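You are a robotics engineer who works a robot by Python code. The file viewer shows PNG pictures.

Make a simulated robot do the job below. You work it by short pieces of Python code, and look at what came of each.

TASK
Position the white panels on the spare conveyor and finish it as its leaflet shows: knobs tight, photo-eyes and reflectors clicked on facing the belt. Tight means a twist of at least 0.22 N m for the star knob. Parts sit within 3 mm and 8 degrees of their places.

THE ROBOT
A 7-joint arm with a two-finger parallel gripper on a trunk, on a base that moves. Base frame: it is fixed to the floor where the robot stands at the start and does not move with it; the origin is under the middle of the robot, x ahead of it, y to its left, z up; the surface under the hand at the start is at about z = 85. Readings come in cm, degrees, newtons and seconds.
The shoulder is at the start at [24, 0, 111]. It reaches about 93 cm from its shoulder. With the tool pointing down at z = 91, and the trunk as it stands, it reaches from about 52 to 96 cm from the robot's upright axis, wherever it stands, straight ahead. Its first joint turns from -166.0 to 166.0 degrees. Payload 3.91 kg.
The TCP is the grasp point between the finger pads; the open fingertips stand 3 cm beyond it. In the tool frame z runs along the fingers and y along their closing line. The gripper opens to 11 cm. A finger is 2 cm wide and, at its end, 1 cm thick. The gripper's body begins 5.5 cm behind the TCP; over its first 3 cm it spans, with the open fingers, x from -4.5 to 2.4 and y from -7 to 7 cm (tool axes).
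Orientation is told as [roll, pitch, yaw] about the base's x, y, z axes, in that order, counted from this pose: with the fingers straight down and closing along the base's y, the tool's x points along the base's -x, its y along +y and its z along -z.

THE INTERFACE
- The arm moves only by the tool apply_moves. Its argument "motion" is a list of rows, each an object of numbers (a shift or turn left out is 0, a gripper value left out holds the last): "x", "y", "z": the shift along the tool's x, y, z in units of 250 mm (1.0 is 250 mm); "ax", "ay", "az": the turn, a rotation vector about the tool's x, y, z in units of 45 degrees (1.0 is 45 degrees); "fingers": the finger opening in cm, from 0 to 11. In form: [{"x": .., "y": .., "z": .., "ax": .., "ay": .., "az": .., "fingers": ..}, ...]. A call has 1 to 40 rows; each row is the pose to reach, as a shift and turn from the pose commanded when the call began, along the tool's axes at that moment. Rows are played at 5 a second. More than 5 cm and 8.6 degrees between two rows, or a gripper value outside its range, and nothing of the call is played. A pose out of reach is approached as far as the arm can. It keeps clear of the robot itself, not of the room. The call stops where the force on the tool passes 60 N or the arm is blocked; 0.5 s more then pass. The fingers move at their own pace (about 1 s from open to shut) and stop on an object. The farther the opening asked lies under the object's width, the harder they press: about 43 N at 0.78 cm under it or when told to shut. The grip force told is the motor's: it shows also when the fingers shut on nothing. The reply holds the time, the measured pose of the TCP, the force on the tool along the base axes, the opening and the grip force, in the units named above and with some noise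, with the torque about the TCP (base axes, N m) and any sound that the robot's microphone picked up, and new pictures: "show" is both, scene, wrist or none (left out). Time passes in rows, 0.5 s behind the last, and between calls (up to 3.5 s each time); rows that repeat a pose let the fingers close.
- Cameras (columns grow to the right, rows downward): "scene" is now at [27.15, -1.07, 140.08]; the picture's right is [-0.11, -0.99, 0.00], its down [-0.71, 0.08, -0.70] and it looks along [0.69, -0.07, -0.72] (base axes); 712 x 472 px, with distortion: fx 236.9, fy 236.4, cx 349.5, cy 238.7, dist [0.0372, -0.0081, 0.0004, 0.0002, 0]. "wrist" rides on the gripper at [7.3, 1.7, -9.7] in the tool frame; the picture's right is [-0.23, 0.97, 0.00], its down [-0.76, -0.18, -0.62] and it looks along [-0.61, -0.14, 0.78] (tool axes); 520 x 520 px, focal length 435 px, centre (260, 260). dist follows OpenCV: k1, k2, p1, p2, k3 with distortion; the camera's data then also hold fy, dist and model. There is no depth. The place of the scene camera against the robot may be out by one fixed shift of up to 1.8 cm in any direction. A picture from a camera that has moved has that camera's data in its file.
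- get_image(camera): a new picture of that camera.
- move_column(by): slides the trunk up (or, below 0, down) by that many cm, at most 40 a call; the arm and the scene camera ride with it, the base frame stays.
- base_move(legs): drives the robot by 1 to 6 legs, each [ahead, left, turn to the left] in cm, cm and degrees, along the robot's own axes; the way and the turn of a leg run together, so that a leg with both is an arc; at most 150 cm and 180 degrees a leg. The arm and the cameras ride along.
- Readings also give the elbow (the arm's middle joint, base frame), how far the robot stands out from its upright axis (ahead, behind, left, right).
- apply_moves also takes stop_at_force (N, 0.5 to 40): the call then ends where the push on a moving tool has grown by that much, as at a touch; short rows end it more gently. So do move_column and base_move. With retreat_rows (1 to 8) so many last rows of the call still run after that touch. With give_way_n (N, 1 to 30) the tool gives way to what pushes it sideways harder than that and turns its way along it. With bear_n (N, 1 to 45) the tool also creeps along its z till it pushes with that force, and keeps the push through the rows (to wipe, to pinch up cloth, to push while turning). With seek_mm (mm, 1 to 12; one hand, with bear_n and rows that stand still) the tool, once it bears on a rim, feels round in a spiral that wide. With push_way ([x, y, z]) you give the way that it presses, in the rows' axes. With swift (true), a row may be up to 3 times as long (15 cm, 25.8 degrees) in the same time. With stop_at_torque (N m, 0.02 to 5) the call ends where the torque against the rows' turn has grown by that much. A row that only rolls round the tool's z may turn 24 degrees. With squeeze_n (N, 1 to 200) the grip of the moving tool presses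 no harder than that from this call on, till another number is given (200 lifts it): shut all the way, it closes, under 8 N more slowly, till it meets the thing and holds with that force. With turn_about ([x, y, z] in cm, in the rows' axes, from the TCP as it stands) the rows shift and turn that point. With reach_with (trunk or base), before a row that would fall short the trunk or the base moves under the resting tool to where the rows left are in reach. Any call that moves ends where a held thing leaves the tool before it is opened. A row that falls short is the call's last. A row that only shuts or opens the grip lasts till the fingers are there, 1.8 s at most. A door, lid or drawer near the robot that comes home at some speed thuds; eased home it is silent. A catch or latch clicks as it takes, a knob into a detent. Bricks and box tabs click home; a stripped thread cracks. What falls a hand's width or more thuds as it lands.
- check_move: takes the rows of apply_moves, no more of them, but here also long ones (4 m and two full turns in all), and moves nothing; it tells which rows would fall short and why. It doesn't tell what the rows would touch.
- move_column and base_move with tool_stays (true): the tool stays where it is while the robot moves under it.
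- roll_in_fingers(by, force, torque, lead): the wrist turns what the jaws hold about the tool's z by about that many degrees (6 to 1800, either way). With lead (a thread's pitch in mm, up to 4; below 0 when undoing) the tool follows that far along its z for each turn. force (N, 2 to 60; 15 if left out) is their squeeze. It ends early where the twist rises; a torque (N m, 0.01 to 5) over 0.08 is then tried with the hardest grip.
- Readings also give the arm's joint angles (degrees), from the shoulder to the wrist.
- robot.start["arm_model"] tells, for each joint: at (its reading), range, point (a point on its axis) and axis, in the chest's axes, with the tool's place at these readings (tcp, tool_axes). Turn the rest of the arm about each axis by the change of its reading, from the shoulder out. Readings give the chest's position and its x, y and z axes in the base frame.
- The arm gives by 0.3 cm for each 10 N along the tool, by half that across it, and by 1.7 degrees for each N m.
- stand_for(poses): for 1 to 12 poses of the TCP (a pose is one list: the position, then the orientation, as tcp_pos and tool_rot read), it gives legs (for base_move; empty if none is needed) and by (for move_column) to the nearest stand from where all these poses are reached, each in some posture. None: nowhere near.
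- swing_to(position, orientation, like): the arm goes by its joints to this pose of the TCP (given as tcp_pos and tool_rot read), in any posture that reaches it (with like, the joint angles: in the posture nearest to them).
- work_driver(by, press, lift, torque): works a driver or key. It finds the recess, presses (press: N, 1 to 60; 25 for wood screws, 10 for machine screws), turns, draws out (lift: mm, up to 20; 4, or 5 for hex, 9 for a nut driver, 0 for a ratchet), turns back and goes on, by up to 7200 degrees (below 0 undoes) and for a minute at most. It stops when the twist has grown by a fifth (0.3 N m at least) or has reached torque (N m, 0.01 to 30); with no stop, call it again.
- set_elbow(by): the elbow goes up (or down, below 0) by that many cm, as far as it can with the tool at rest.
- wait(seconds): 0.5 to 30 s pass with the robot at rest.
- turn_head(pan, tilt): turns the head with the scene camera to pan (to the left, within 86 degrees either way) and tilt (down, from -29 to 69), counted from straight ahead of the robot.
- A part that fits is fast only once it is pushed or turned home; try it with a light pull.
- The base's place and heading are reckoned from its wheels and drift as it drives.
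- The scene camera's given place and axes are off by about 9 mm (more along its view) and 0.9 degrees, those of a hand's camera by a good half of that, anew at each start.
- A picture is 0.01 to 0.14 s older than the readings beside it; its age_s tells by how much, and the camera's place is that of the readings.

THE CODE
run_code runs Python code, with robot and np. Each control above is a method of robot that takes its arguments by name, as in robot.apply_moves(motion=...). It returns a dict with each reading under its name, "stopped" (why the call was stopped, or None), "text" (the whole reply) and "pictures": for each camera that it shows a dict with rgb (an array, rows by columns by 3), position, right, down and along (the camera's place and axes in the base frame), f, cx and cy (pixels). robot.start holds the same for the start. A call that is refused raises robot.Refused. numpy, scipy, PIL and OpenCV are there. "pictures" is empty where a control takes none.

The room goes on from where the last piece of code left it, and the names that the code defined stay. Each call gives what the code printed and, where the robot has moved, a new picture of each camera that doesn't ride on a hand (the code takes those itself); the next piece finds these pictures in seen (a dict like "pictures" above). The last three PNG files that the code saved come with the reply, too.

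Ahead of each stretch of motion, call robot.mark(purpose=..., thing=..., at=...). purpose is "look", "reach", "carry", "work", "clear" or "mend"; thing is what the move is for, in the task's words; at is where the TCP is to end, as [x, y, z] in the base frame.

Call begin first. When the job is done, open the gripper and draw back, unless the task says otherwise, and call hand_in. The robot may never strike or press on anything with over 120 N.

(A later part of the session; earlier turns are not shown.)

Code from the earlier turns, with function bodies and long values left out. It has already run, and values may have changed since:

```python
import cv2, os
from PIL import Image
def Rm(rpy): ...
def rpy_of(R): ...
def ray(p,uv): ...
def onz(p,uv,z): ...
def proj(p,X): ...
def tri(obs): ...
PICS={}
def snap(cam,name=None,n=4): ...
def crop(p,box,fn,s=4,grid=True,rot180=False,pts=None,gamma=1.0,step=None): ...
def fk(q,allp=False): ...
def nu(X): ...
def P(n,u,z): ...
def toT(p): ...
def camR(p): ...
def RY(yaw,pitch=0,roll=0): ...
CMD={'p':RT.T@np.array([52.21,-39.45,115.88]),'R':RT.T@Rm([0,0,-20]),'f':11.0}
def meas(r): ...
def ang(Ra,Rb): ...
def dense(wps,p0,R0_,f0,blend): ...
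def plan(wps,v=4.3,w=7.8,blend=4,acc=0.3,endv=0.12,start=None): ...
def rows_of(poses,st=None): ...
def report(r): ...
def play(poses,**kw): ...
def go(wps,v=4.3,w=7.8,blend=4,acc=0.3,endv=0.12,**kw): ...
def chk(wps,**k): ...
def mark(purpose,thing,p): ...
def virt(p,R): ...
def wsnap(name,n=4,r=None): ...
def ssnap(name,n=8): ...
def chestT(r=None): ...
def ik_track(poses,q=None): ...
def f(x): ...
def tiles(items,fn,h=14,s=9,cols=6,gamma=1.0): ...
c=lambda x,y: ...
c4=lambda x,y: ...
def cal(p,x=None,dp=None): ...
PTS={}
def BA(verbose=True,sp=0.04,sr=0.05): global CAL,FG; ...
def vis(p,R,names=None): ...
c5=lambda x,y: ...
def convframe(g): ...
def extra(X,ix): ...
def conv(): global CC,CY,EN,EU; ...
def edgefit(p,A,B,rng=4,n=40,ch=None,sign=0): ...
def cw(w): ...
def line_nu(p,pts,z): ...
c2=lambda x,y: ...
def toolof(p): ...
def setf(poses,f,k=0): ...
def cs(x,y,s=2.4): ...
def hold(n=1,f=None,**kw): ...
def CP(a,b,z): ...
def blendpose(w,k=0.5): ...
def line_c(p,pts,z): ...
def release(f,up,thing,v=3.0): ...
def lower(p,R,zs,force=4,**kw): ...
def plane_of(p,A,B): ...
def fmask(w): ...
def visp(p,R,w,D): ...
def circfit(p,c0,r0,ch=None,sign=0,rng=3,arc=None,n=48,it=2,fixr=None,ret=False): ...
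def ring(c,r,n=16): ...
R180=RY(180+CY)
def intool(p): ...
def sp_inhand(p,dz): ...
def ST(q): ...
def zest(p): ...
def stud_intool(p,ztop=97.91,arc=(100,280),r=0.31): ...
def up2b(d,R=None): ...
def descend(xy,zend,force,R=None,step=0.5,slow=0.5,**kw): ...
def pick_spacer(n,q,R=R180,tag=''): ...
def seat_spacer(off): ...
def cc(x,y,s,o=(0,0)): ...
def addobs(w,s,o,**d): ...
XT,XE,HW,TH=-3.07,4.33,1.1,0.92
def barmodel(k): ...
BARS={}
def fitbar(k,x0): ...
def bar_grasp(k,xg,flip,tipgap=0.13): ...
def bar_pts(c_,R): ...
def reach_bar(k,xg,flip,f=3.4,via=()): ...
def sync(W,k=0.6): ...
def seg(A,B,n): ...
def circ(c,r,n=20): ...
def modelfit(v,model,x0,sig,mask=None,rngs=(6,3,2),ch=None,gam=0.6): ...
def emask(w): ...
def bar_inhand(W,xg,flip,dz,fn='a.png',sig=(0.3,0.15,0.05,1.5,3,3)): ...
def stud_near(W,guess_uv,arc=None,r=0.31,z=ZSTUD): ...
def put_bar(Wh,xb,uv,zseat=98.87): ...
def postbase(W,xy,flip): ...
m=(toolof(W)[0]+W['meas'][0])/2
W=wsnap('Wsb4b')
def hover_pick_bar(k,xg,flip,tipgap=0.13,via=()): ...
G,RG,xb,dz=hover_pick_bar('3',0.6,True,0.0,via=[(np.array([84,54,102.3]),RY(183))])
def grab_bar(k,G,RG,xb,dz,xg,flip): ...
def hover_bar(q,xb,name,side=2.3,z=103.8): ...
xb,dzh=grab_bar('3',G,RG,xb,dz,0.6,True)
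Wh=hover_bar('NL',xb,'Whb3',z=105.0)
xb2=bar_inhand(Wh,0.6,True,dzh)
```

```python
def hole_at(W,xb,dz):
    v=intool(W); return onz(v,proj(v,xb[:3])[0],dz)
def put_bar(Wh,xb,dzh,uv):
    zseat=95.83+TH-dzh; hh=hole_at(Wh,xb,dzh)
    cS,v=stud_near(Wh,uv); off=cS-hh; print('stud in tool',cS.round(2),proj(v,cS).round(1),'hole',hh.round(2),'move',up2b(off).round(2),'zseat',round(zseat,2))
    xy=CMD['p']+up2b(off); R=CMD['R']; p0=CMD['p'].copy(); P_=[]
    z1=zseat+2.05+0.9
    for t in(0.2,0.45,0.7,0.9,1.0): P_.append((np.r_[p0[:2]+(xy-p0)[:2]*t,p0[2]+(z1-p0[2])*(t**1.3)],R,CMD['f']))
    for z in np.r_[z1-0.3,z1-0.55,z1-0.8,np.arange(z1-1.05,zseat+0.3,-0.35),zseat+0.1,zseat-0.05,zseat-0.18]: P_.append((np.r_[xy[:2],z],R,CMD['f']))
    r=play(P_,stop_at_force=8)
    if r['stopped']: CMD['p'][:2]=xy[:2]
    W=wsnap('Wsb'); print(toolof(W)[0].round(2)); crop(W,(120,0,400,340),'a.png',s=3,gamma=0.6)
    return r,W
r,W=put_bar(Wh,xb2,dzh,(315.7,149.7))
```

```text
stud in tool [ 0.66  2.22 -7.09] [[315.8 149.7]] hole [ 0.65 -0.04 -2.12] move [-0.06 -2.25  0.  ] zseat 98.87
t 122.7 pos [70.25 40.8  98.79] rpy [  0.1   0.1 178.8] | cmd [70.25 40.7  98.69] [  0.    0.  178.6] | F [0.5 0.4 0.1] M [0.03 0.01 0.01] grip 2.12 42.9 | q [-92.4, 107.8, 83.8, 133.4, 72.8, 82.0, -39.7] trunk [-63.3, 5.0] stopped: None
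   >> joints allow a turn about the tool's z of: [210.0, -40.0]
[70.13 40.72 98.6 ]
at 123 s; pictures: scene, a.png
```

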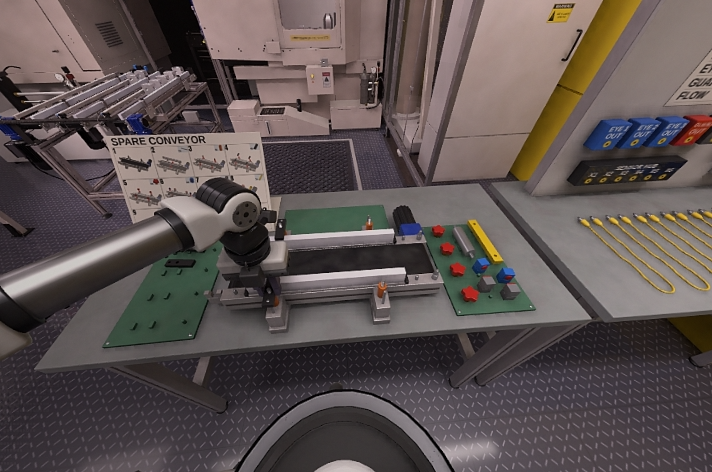

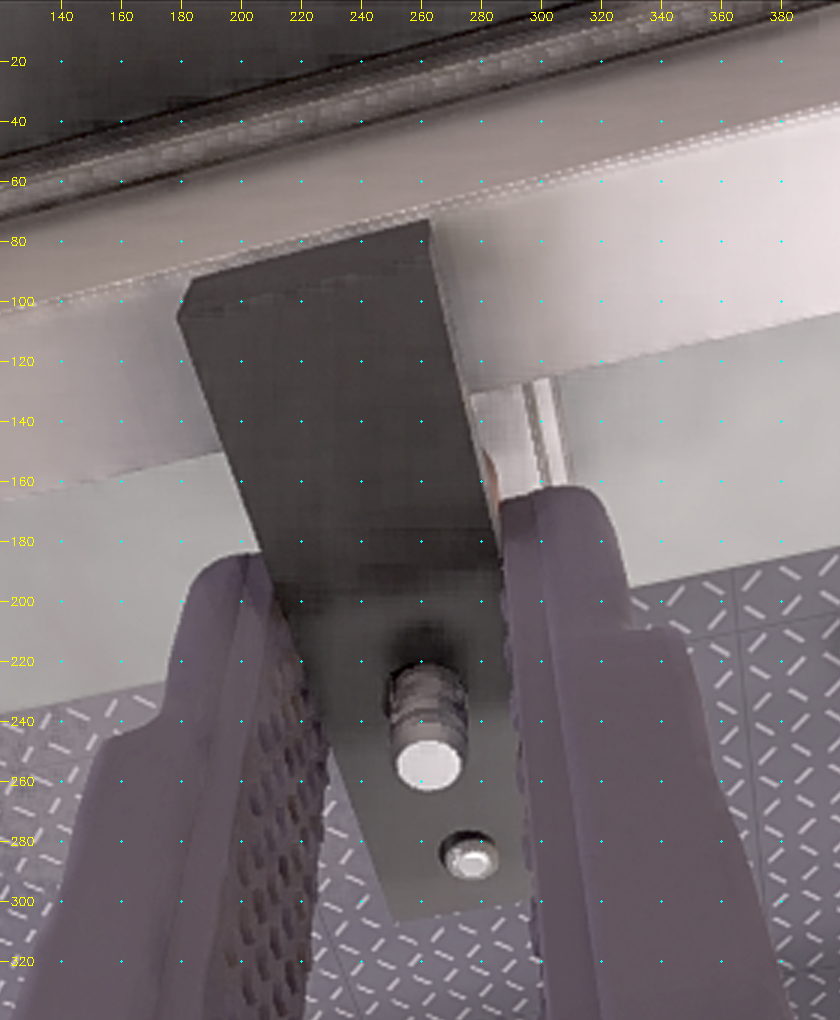

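```python
r=release(3.7,3.6,'black clamp')
G,RG,xb,dz=hover_pick_bar('2',-0.17,True,0.15,via=[(np.array([79,55,102.3]),RY(130))])
p=cal('Wpb2'); fp=np.array([G+RG@np.array([x,y,3.0]) for x in(-1,1) for y in(1.85,2.8,-1.85,-2.8)]); fp[:,2]=86.55
crop(PICS['Wpb2'],(100,0,460,340),'b.png',s=3,gamma=0.6,pts=proj(p,fp))
```

```text
t 124.3 pos [ 70.32  40.72 102.33] rpy [  0.1   0.1 178.8] | cmd [ 70.25  40.7  102.29] [  0.    0.  178.6] | F [ 0.4  0.7 -0.6] M [ 0.    0.   -0.02] grip 3.7 0.0 | q [-93.0, 109.8, 78.6, 131.6, 67.8, 84.9, -38.5] trunk [-63.3, 5.0] stopped: None
   >> joints allow a turn about the tool's z of: [210.0, -20.0]
t 128.2 pos [89.13 71.06 91.59] rpy [-0.1  0.  83. ] | cmd [88.99 71.07 91.56] [ 0.   0.  82.7] | F [ 0.9 -0.2 -0.9] M [0. 0. 0.] grip 3.7 0.0 | q [-69.8, 91.0, 91.2, 57.4, 88.4, 89.4, 109.5] trunk [-63.3, 5.0] stopped: None
   >> joints allow a turn about the tool's z of: [60.0, -280.0]
[89.03 71.1  91.56] [-0.2  0.1 83. ]
bar in hand [ -0.23   0.07  -4.71   0.97  -0.56 179.36] 0.4 104
at 128 s; pictures: scene, a.png, b.png
```

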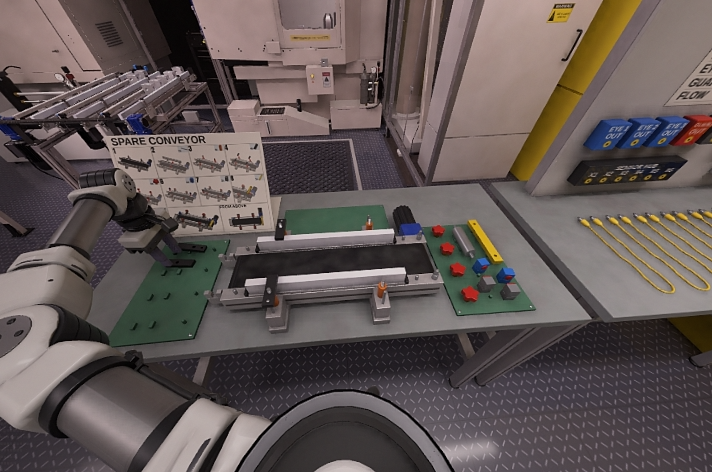

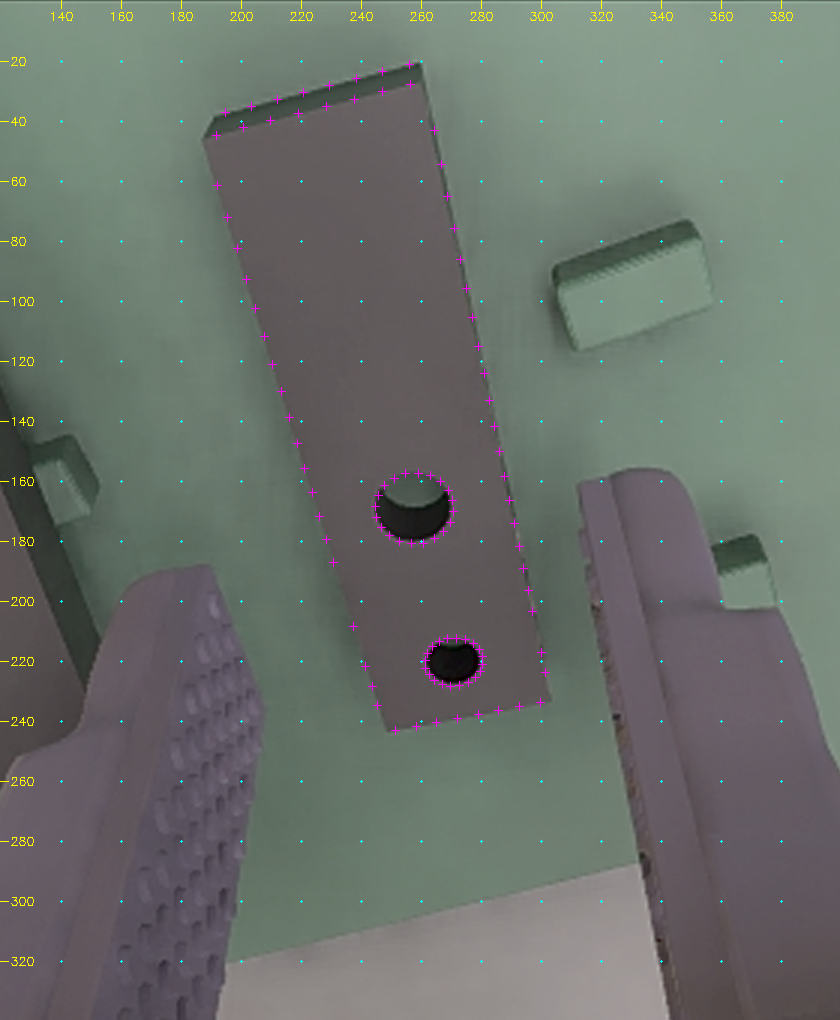

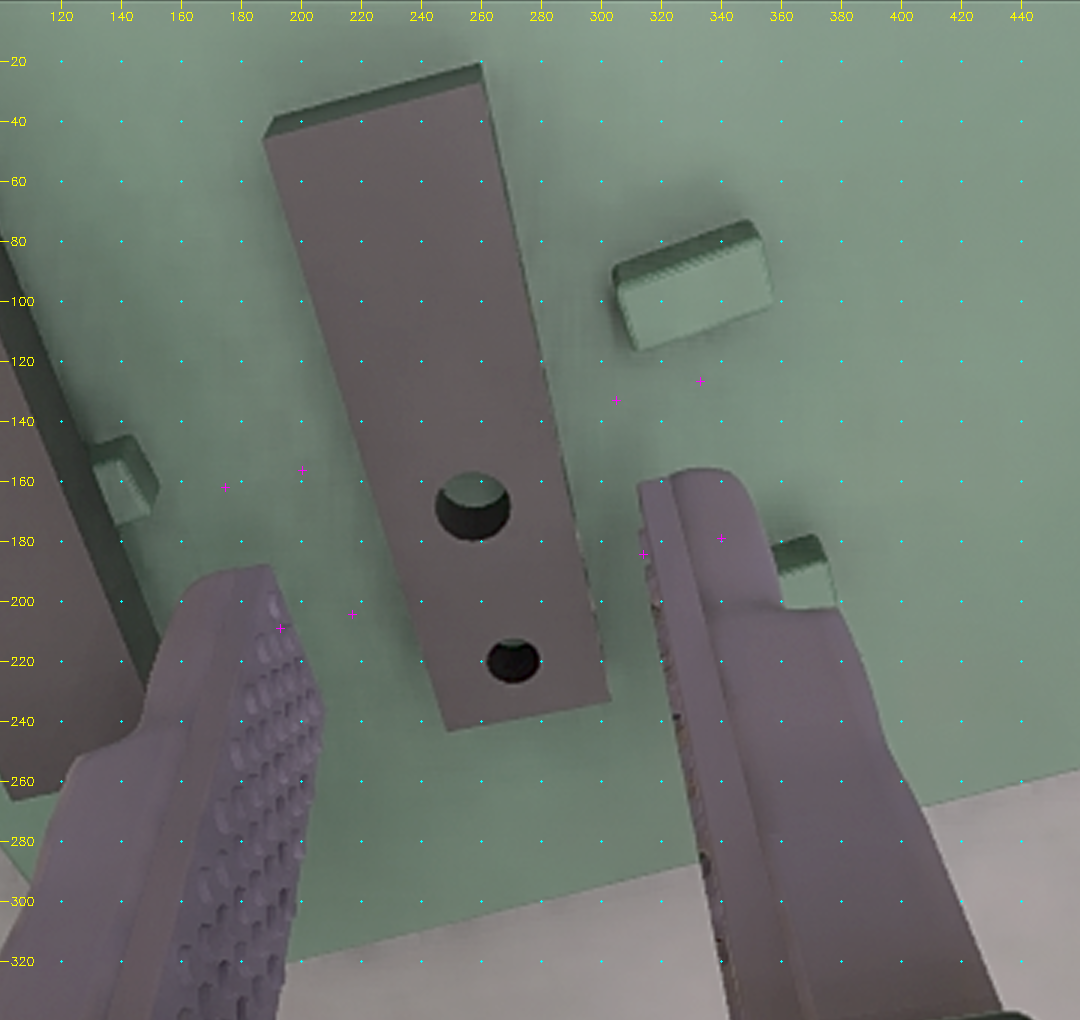

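```python
xb,dzh=grab_bar('2',G,RG,xb,dz,-0.17,True)
Wh=hover_bar('NR',xb,'Whb2',z=104.0)
xb2=bar_inhand(Wh,-0.17,True,dzh)
```

```text
t 129.8 pos [88.85 71.12 89.  ] rpy [-0.2  0.  83. ] | cmd [88.94 71.04 88.96] [ 0.   0.  82.7] | F [-0.5 -0.2 -0.2] M [-0.    0.03  0.02] grip 3.7 0.1 | q [-70.1, 89.1, 92.3, 57.9, 89.4, 87.4, 109.3] trunk [-63.3, 5.0] stopped: None
   >> joints allow a turn about the tool's z of: [60.0, -280.0]
t 130.6 pos [88.86 71.12 89.  ] rpy [-0.1  0.  83. ] | cmd [88.94 71.04 88.96] [ 0.   0.  82.7] | F [0.1 0.6 0.4] M [-0.02  0.    0.01] grip 2.09 43.0 | q [-70.0, 89.1, 92.3, 57.8, 89.4, 87.5, 109.3] trunk [-63.3, 5.0] stopped: None
   >> mean force: [0.03, -0.07, 0.0]
   >> joints allow a turn about the tool's z of: [60.0, -280.0]
bar in hand [  0.01  -0.    -2.24   3.7   -4.97 178.74] 0.2 58
t 135.1 pos [ 69.16  19.01 104.06] rpy [  0.    0.1 178.6] | cmd [ 69.19  19.   104.  ] [  0.    0.  178.6] | F [-0.1 -0.9 -1.7] M [ 0.02 -0.02  0.03] grip 2.09 43.1 | q [-57.0, 107.6, 72.9, 135.3, 65.8, 89.0, -79.4] trunk [-63.3, 5.0] stopped: None
   >> joints allow a turn about the tool's z of: [260.0, -100.0]
pred [[316.8 144.1]]
bar in hand [ -0.19  -0.01  -2.22   0.16   0.24 179.95] 0.34 83
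at 135 s; pictures: scene, b.png, a.png
```

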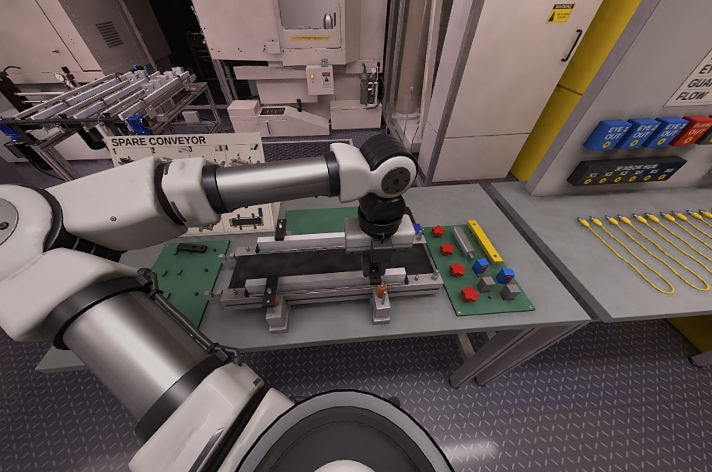

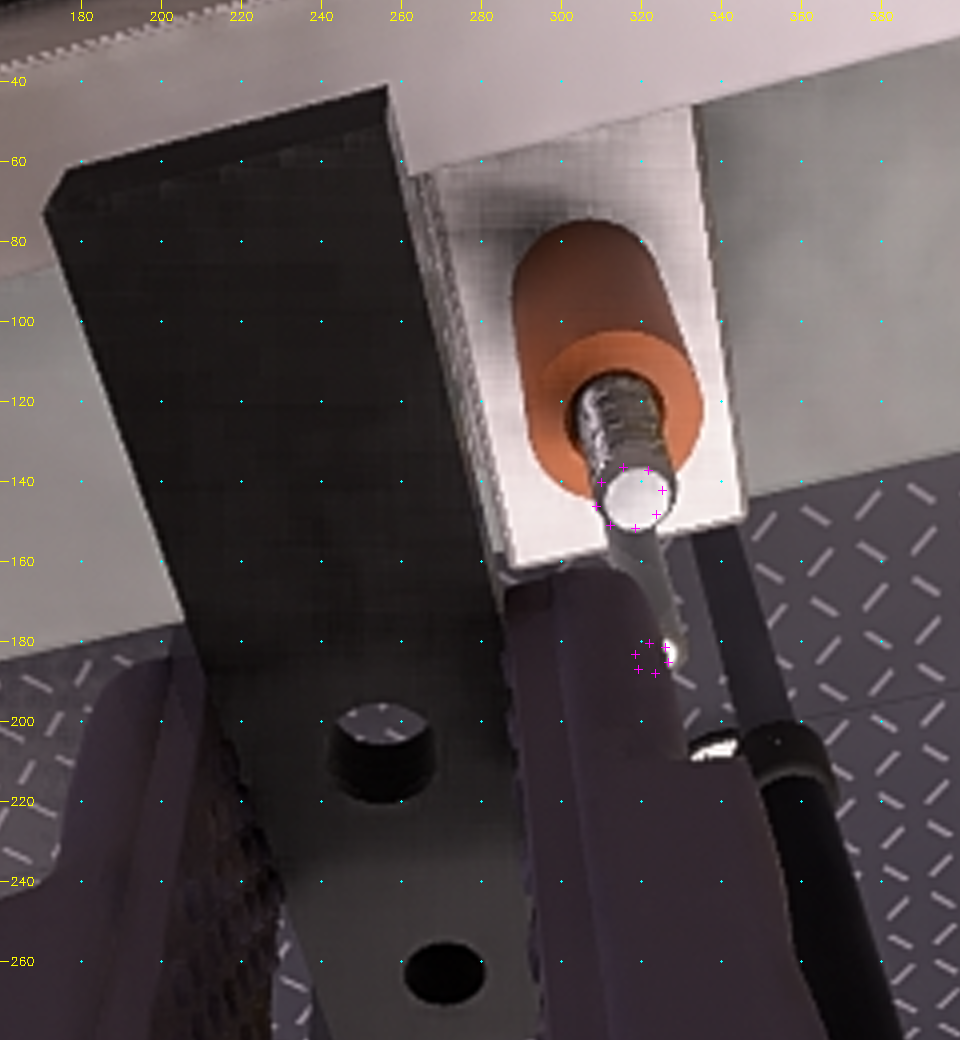

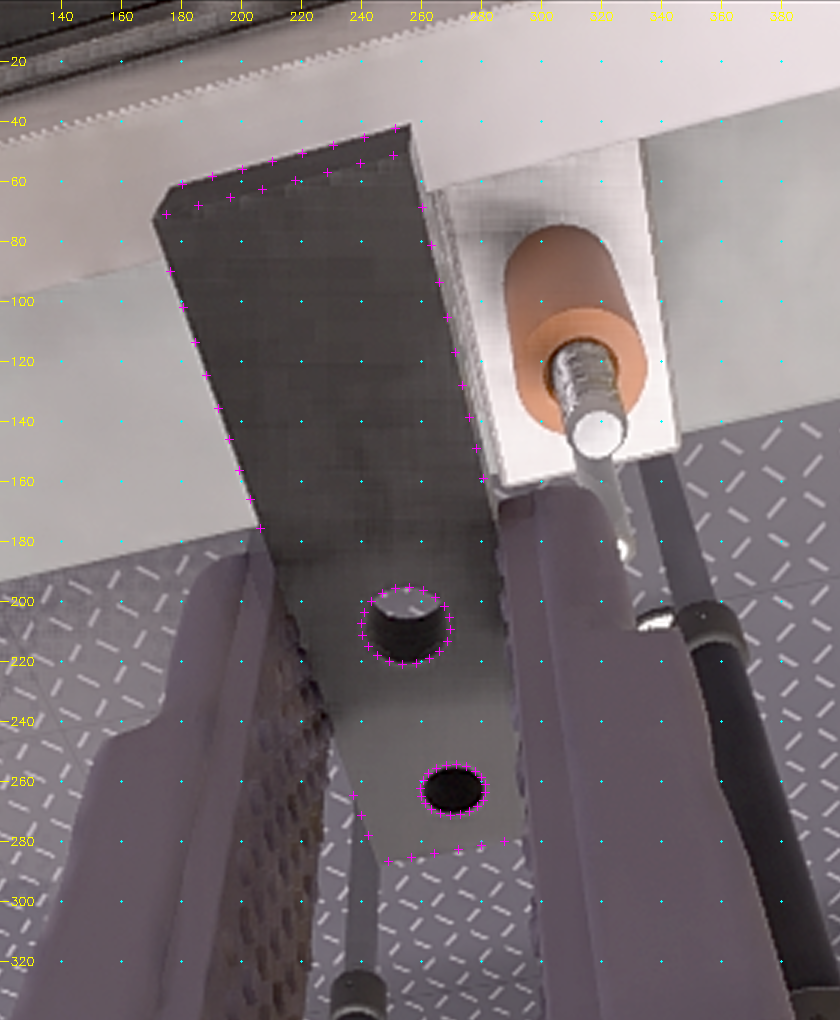

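```python
print(dzh)
r,W=put_bar(Wh,xb2,dzh,(318.8,144.2))
```

```text
-2.2367128228590567
stud in tool [ 0.02  2.33 -6.11] [[318.8 144.5]] hole [-0.19 -0.02 -2.24] move [-0.26 -2.34  0.  ] zseat 98.99
t 138.8 pos [68.94 16.59 98.98] rpy [  0.    0.1 178.5] | cmd [68.93 16.65 98.81] [  0.    0.  178.6] | F [-3.8  0.8  4.9] M [ 0.04 -0.01 -0.02] grip 2.09 43.0 | q [-51.7, 106.5, 81.8, 137.2, 72.9, 83.4, -84.3] trunk [-63.3, 5.0] stopped: None
   >> joints allow a turn about the tool's z of: [260.0, -90.0]
[68.93 16.74 99.  ]
at 139 s; pictures: scene, a.png
```

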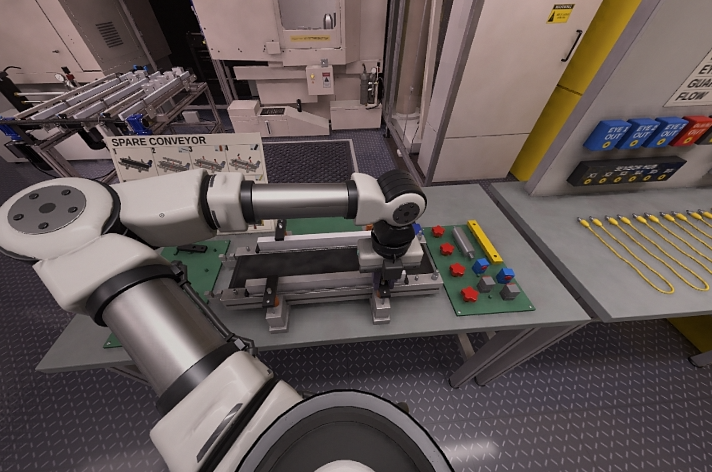

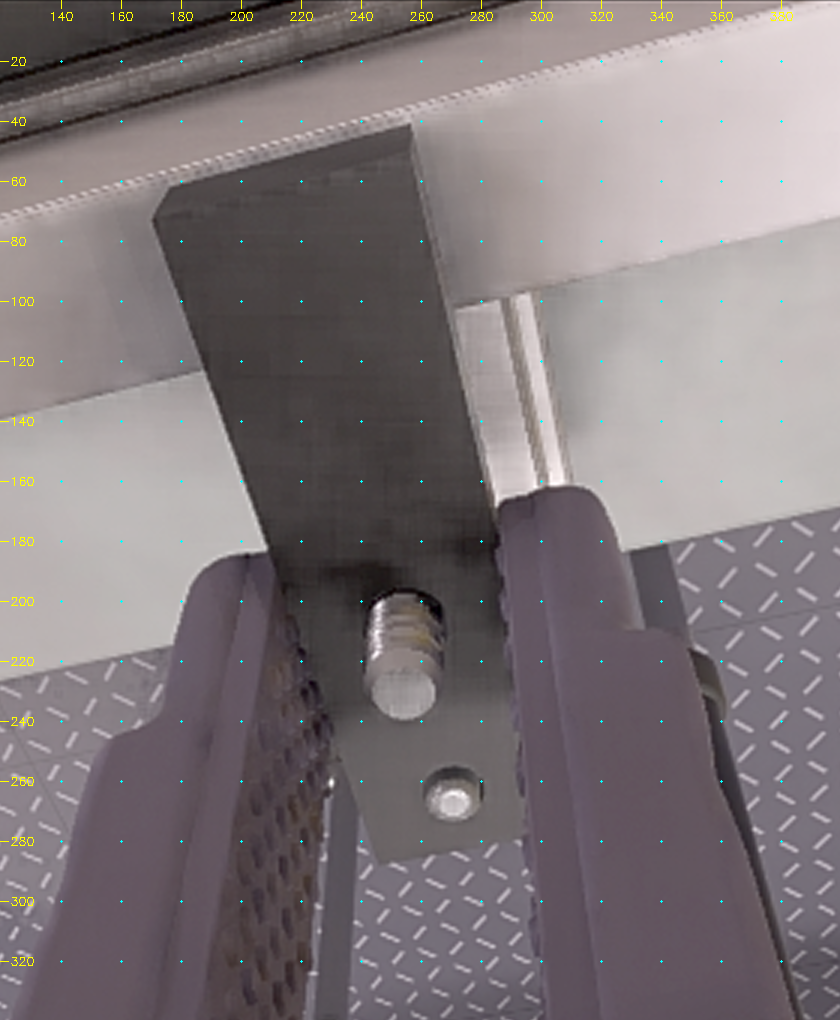

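```python
r=release(3.7,3.5,'black clamp')
G_,R_=bar_grasp('1',0.2,False,0.13); print(G_,rpy_of(R_))
chk([(np.array([80,42,103]),RY(135)),(G_-R_[:,2]*9.5,R_),(G_,R_)])
G,RG,xb,dz=hover_pick_bar('1',0.2,False,0.13,via=[(np.array([86,52,103]),RY(112))])
```

```text
t 141.1 pos [ 68.84  16.59 102.36] rpy [  0.1   0.2 178.5] | cmd [ 68.93  16.65 102.31] [  0.    0.  178.6] | F [-0.5  0.  -0.4] M [ 0.01 -0.03 -0.02] grip 3.71 0.0 | q [-52.5, 108.5, 76.3, 135.6, 67.6, 86.0, -83.2] trunk [-63.4, 4.9] stopped: None
   >> joints allow a turn about the tool's z of: [260.0, -90.0]
[93.95854247 67.62375996 89.54592235] [  0.         -11.16996695  84.25926037]
19 rows: every row is in reach
t 145.1 pos [93.91 67.13 92.19] rpy [ -0.1 -11.2  84.4] | cmd [93.91 67.12 92.1 ] [  0.  -11.2  84.3] | F [ 0.5  0.8 -0.2] M [-0.03 -0.01  0.  ] grip 3.71 0.0 | q [-64.1, 91.8, 92.1, 61.7, 98.5, 87.5, 97.8] trunk [-63.4, 4.9] stopped: None
   >> joints allow a turn about the tool's z of: [70.0, -270.0]
[93.92 67.26 92.19] [ -0.1 -11.2  84.3]
bar in hand [-0.43  0.08 -4.64 -0.1   1.26 -0.26] 0.26 103
at 145 s; pictures: scene, a.png
```

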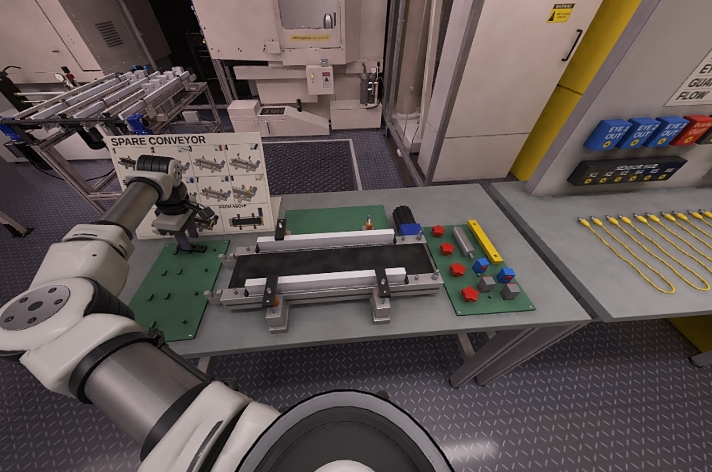

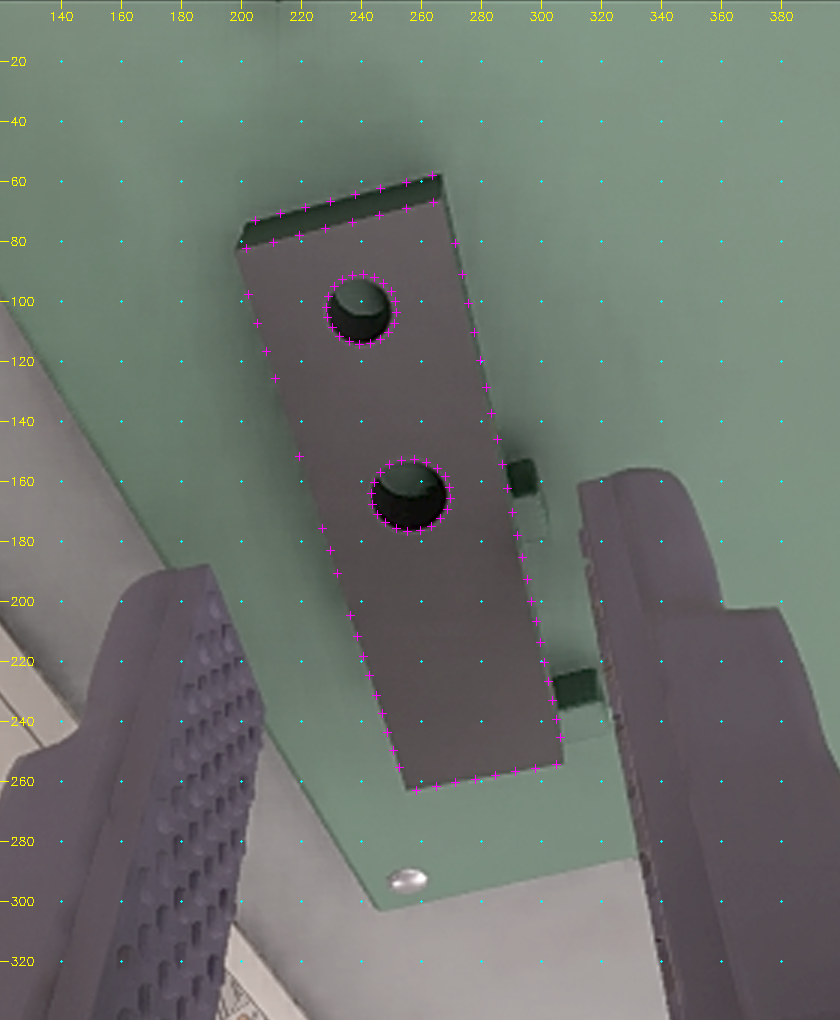

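```python
xb,dzh=grab_bar('1',G,RG,xb,dz,0.2,False)
xb[:2]=[-0.25,0]
Wh=hover_bar('FR',xb,'Whb1',z=103.8)
xb2=bar_inhand(Wh,0.25,False,dzh); print(dzh)
```

```text
t 146.8 pos [94.06 67.46 89.53] rpy [ -0.1 -11.3  84.3] | cmd [93.89 67.47 89.51] [  0.  -11.2  84.3] | F [ 0.2  0.1 -1. ] M [-0.01  0.01  0.  ] grip 3.71 0.0 | q [-63.9, 89.8, 93.5, 61.1, 99.6, 85.3, 97.8] trunk [-63.4, 4.9] stopped: None
   >> joints allow a turn about the tool's z of: [70.0, -290.0]
t 147.8 pos [94.06 67.47 89.52] rpy [ -0.1 -11.3  84.3] | cmd [93.89 67.47 89.51] [  0.  -11.2  84.3] | F [-0.1  1.   0.5] M [-0.03 -0.   -0.01] grip 2.09 43.2 | q [-63.9, 89.8, 93.5, 61.0, 99.6, 85.3, 97.8] trunk [-63.4, 4.9] stopped: None
   >> mean force: [-0.17, 0.07, -0.26]
   >> joints allow a turn about the tool's z of: [70.0, -290.0]
bar in hand [-0.17  0.03 -1.93  0.05  1.02 -0.16] 0.21 75
t 151.9 pos [ 88.92  18.42 103.68] rpy [ -0.2  -0.1 178.5] | cmd [ 88.84  18.47 103.8 ] [  0.    0.  178.6] | F [ 0.1  0.4 -0.7] M [-0.01 -0.04 -0.02] grip 2.09 43.4 | q [-40.6, 105.3, 84.9, 98.3, 74.1, 92.9, -57.3] trunk [-63.4, 4.9] stopped: None
   >> joints allow a turn about the tool's z of: [230.0, -120.0]
pred [[311.3 143.1]]
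bar in hand [-0.15  0.   -1.99  1.16  0.47  0.09] 0.31 75
-2.2632464911095735
at 152 s; pictures: scene, b.png, a.png
```

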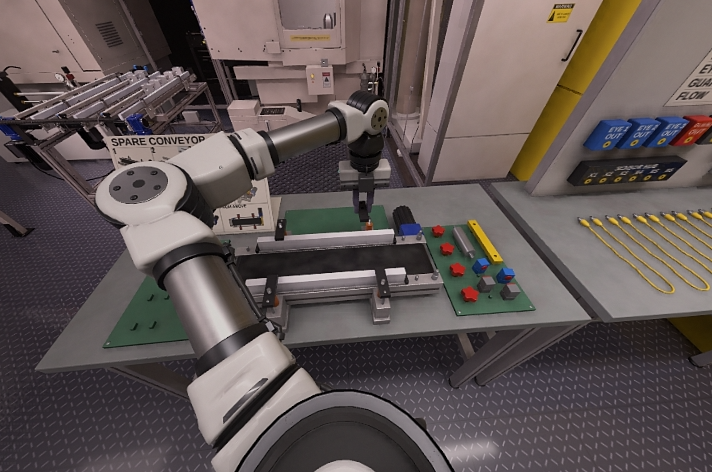

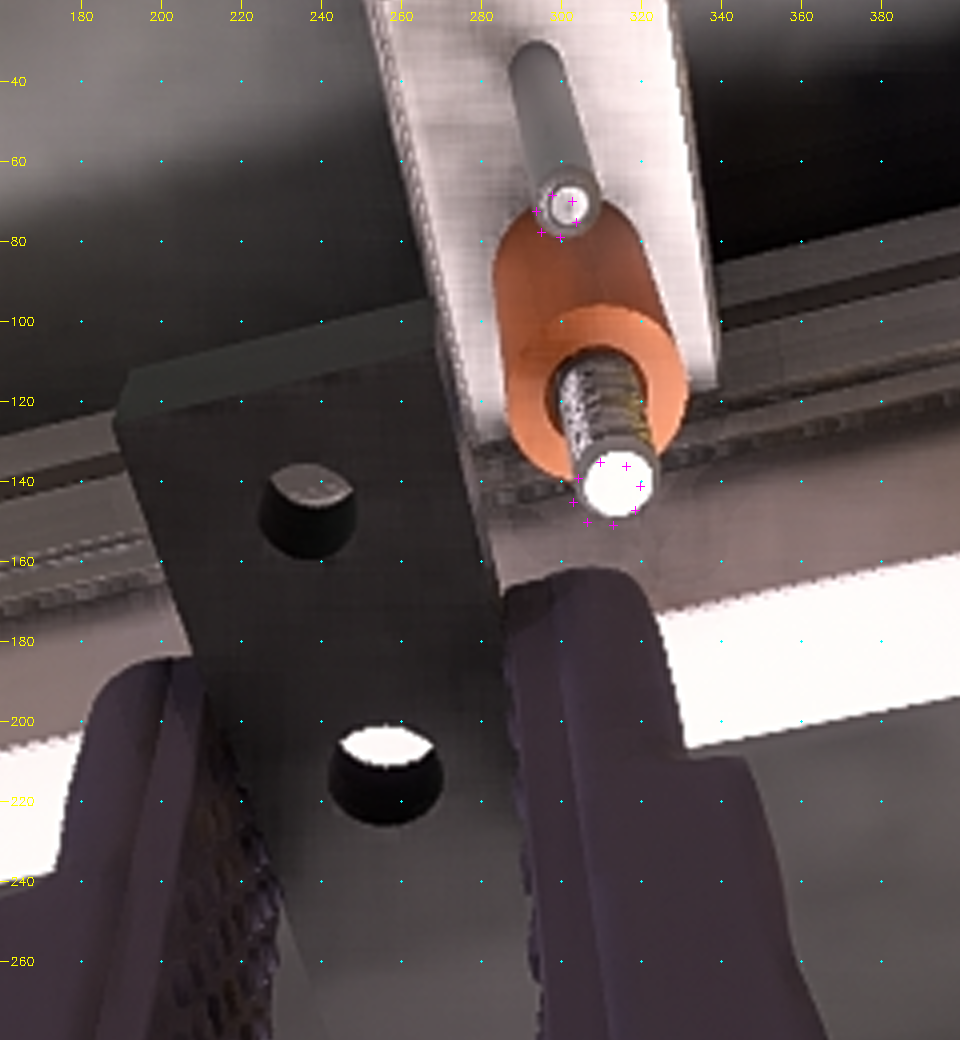

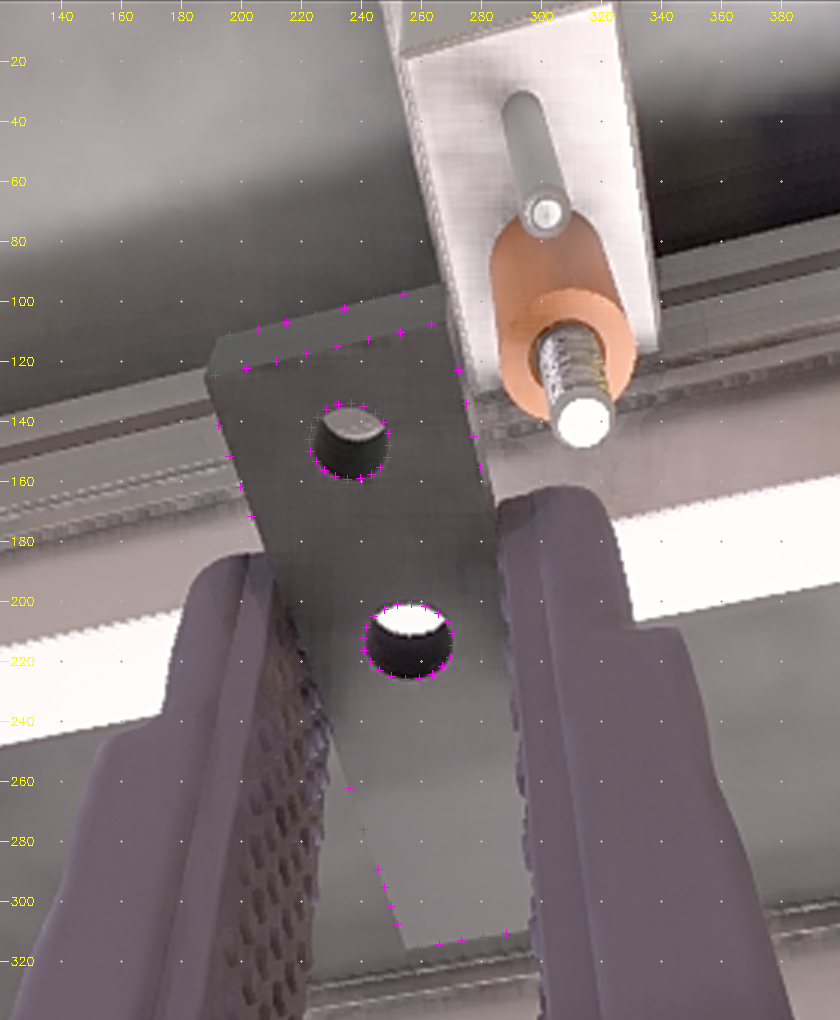

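```python
r,W=put_bar(Wh,xb2,-2.03,(314,140.3))
```

```text
stud in tool [-0.3   2.18 -5.84] [[314.2 140.5]] hole [-0.13 -0.   -2.03] move [ 0.12 -2.19  0.  ] zseat 98.78
t 156.3 pos [89.03 16.28 98.99] rpy [ -0.2   0.  178.5] | cmd [89.03 16.28 98.99] [  0.    0.  178.6] | F [-0.6 -0.   0.5] M [-0.04 -0.03 -0.03] grip 2.09 43.4 | q [-37.8, 102.2, 89.3, 99.2, 77.8, 88.9, -59.8] trunk [-63.3, 4.9] stopped: stopped in row 16: the force on the tool changed by as much as was asked; the commanded pose now lies on the row's line, as far along as the tool got
   >> joints allow a turn about the tool's z of: [230.0, -120.0]
   >> stopped in row 16: the force on the tool changed by as much as was asked; the commanded pose now lies on the row's line, as far along as the tool got
[89.03 16.2  98.95]
at 156 s; pictures: scene, a.png
```

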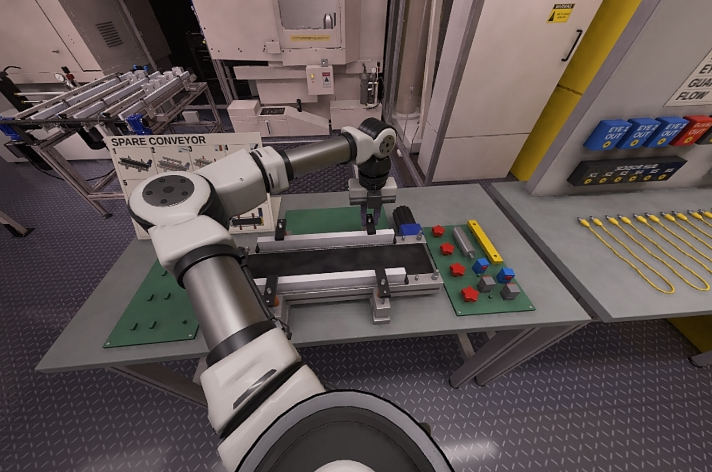

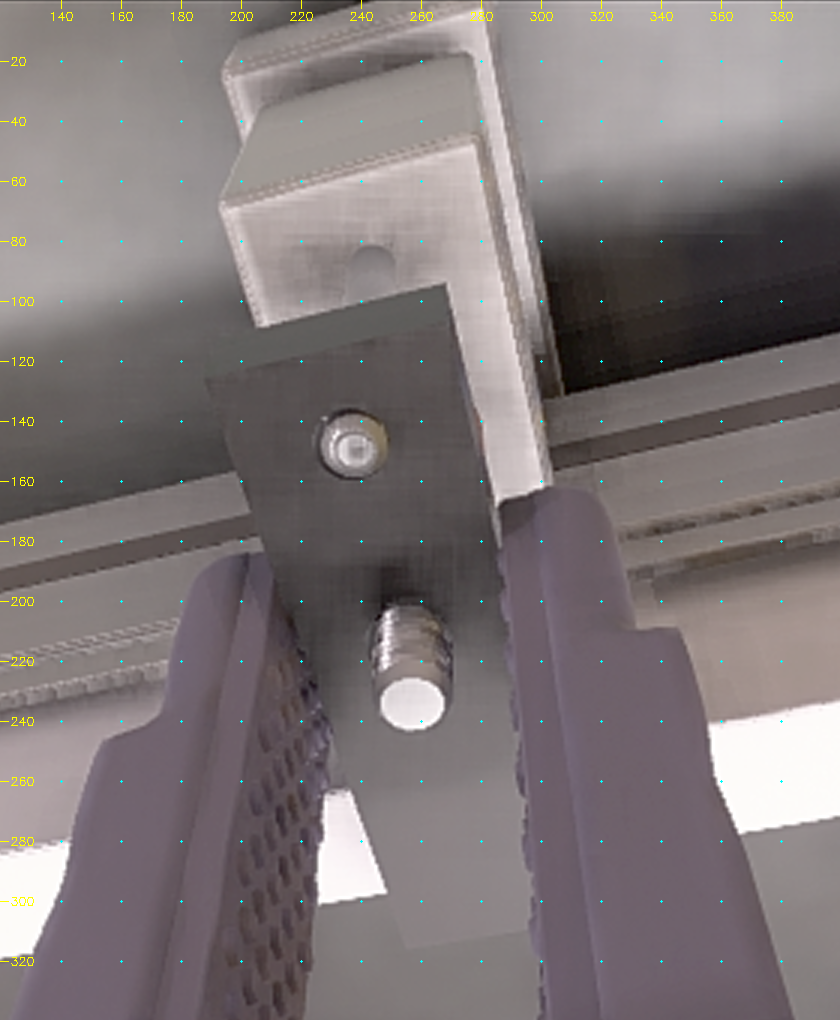

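```python
r=release(5.6,3.8,'black clamp')
crop(PICS['W2'],(0,70,190,345),'a.png',s=4.5,gamma=0.8)
crop(PICS['W1'],(280,30,480,330),'b.png',s=4.2,gamma=0.8)
crop(PICS['W4'],(380,175,440,225),'c.png',s=12,grid=False,rot180=True)
```

```text
t 158.1 pos [ 89.05  16.29 102.54] rpy [ -0.1   0.  178.4] | cmd [ 88.95  16.28 102.79] [  0.    0.  178.6] | F [-0.5  1.1  0. ] M [ 0.02 -0.02 -0.02] grip 5.63 0.1 | q [-37.9, 104.9, 86.4, 97.9, 74.8, 91.6, -59.1] trunk [-63.3, 4.9] stopped: None
   >> joints allow a turn about the tool's z of: [230.0, -120.0]
at 158 s; pictures: scene, a.png, b.png, c.png
```

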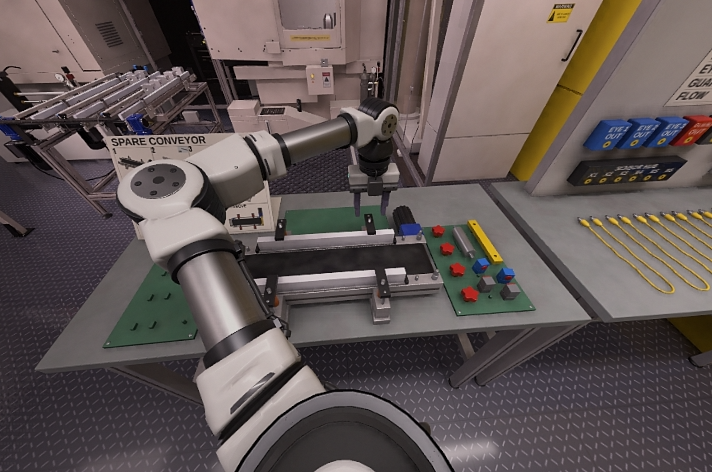

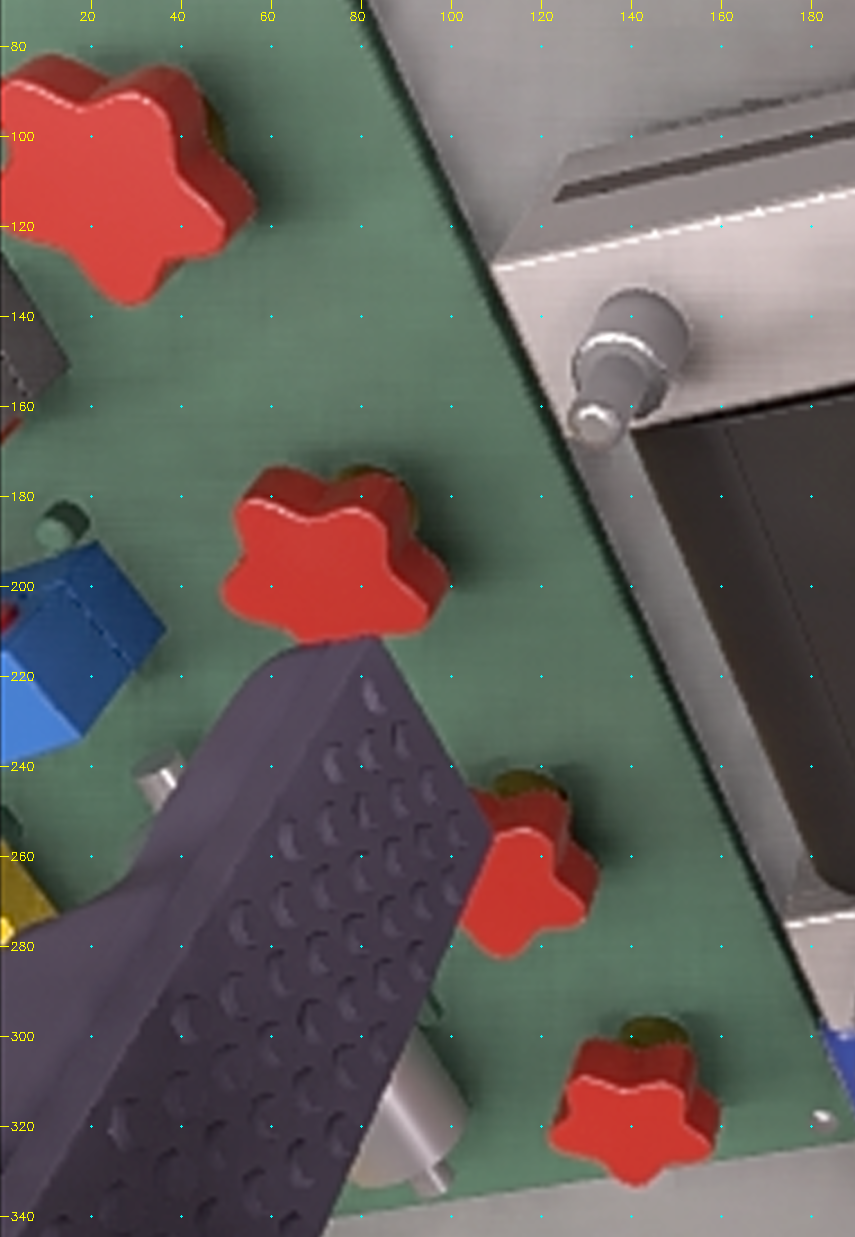

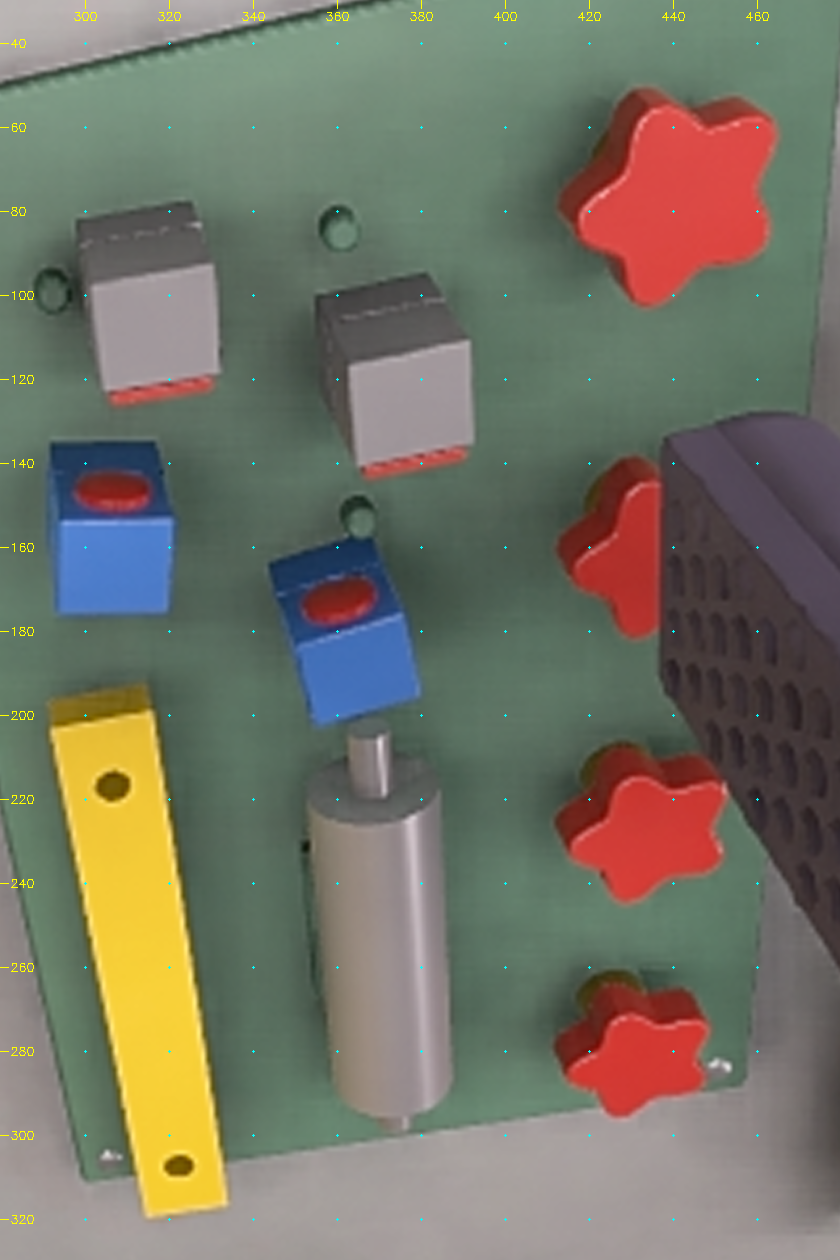

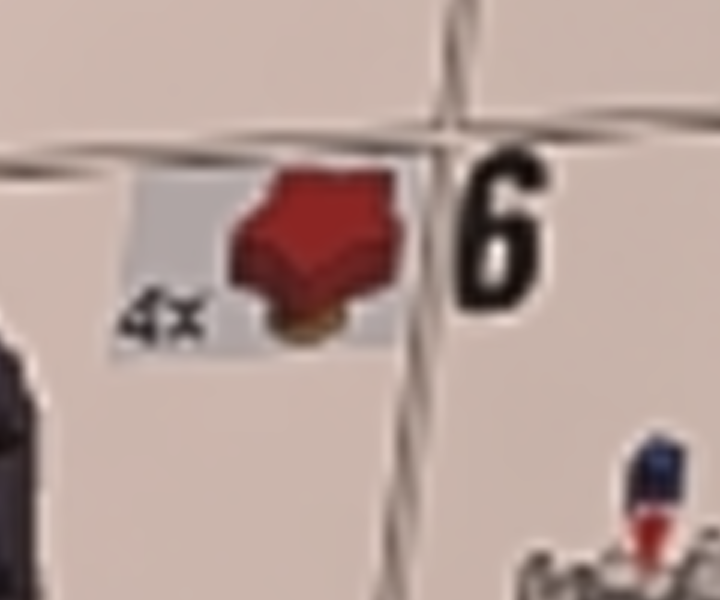

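```python
p1,p2=cw('W1'),cw('W2')
o1,o2=(280,30),(0,70)
KN={}
for n,a,b in (('k4',(682,200),(107,188)),('k2',(650,835),(520,890)),('k1',(637,1063),(633,1124))):
    X,e=tri([(p1,cc(*a,4.2,o1)),(p2,cc(*b,4.5,o2))]); print(n,X.round(2),e); KN[n]=X
zt=np.mean([KN[n][2] for n in KN])
KN['k3']=onz(p2,cc(325,572,4.5,o2),zt); print(KN['k3'])
def topview(p,c,z,half=2.6,s=60):
    g=np.arange(-half,half,1/s); U,N=np.meshgrid(c[1]-g,c[0]-g); X=np.stack([N.ravel(),U.ravel(),np.full(N.size,z)],1); uv=proj(p,X).reshape(N.shape+(2,)).astype(np.float32)
    a=cv2.remap(p['rgb'],uv[...,0],uv[...,1],cv2.INTER_CUBIC); m=int(half*s)
    for rr in(1,1.5,2): cv2.circle(a,(m,m),int(rr*s),(255,255,0),1)
    cv2.drawMarker(a,(m,m),(255,255,0),cv2.MARKER_CROSS,10,1); return a
Image.fromarray(np.vstack([np.hstack([topview(p,KN[n],zt) for n in('k1','k2','k3','k4')]) for p in(p1,p2)])).save('a.png')
print('boss',onz(p2,cc(654,1016,4.5,o2),85.78),onz(p2,cc(620,1036,4.5,o2),85.78),onz(p2,cc(688,1036,4.5,o2),85.78))
```

```text
k4 [69.01 -5.8  88.59] [array([-0. ,  0.4]), array([-0.1, -0.4])]
k2 [84.55 -6.06 88.05] [array([0.1, 1.1]), array([-0.2, -1.2])]
k1 [91.65 -6.45 88.4 ] [array([-0. , -0.1]), array([0. , 0.2])]
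[76.49400509 -6.08516478 88.35138012]
boss [90.69758636 -6.10634501 85.78      ] [91.12936524 -7.17807557 85.78      ] [91.513184   -5.56510437 85.78      ]
at 158 s; pictures: a.png
```

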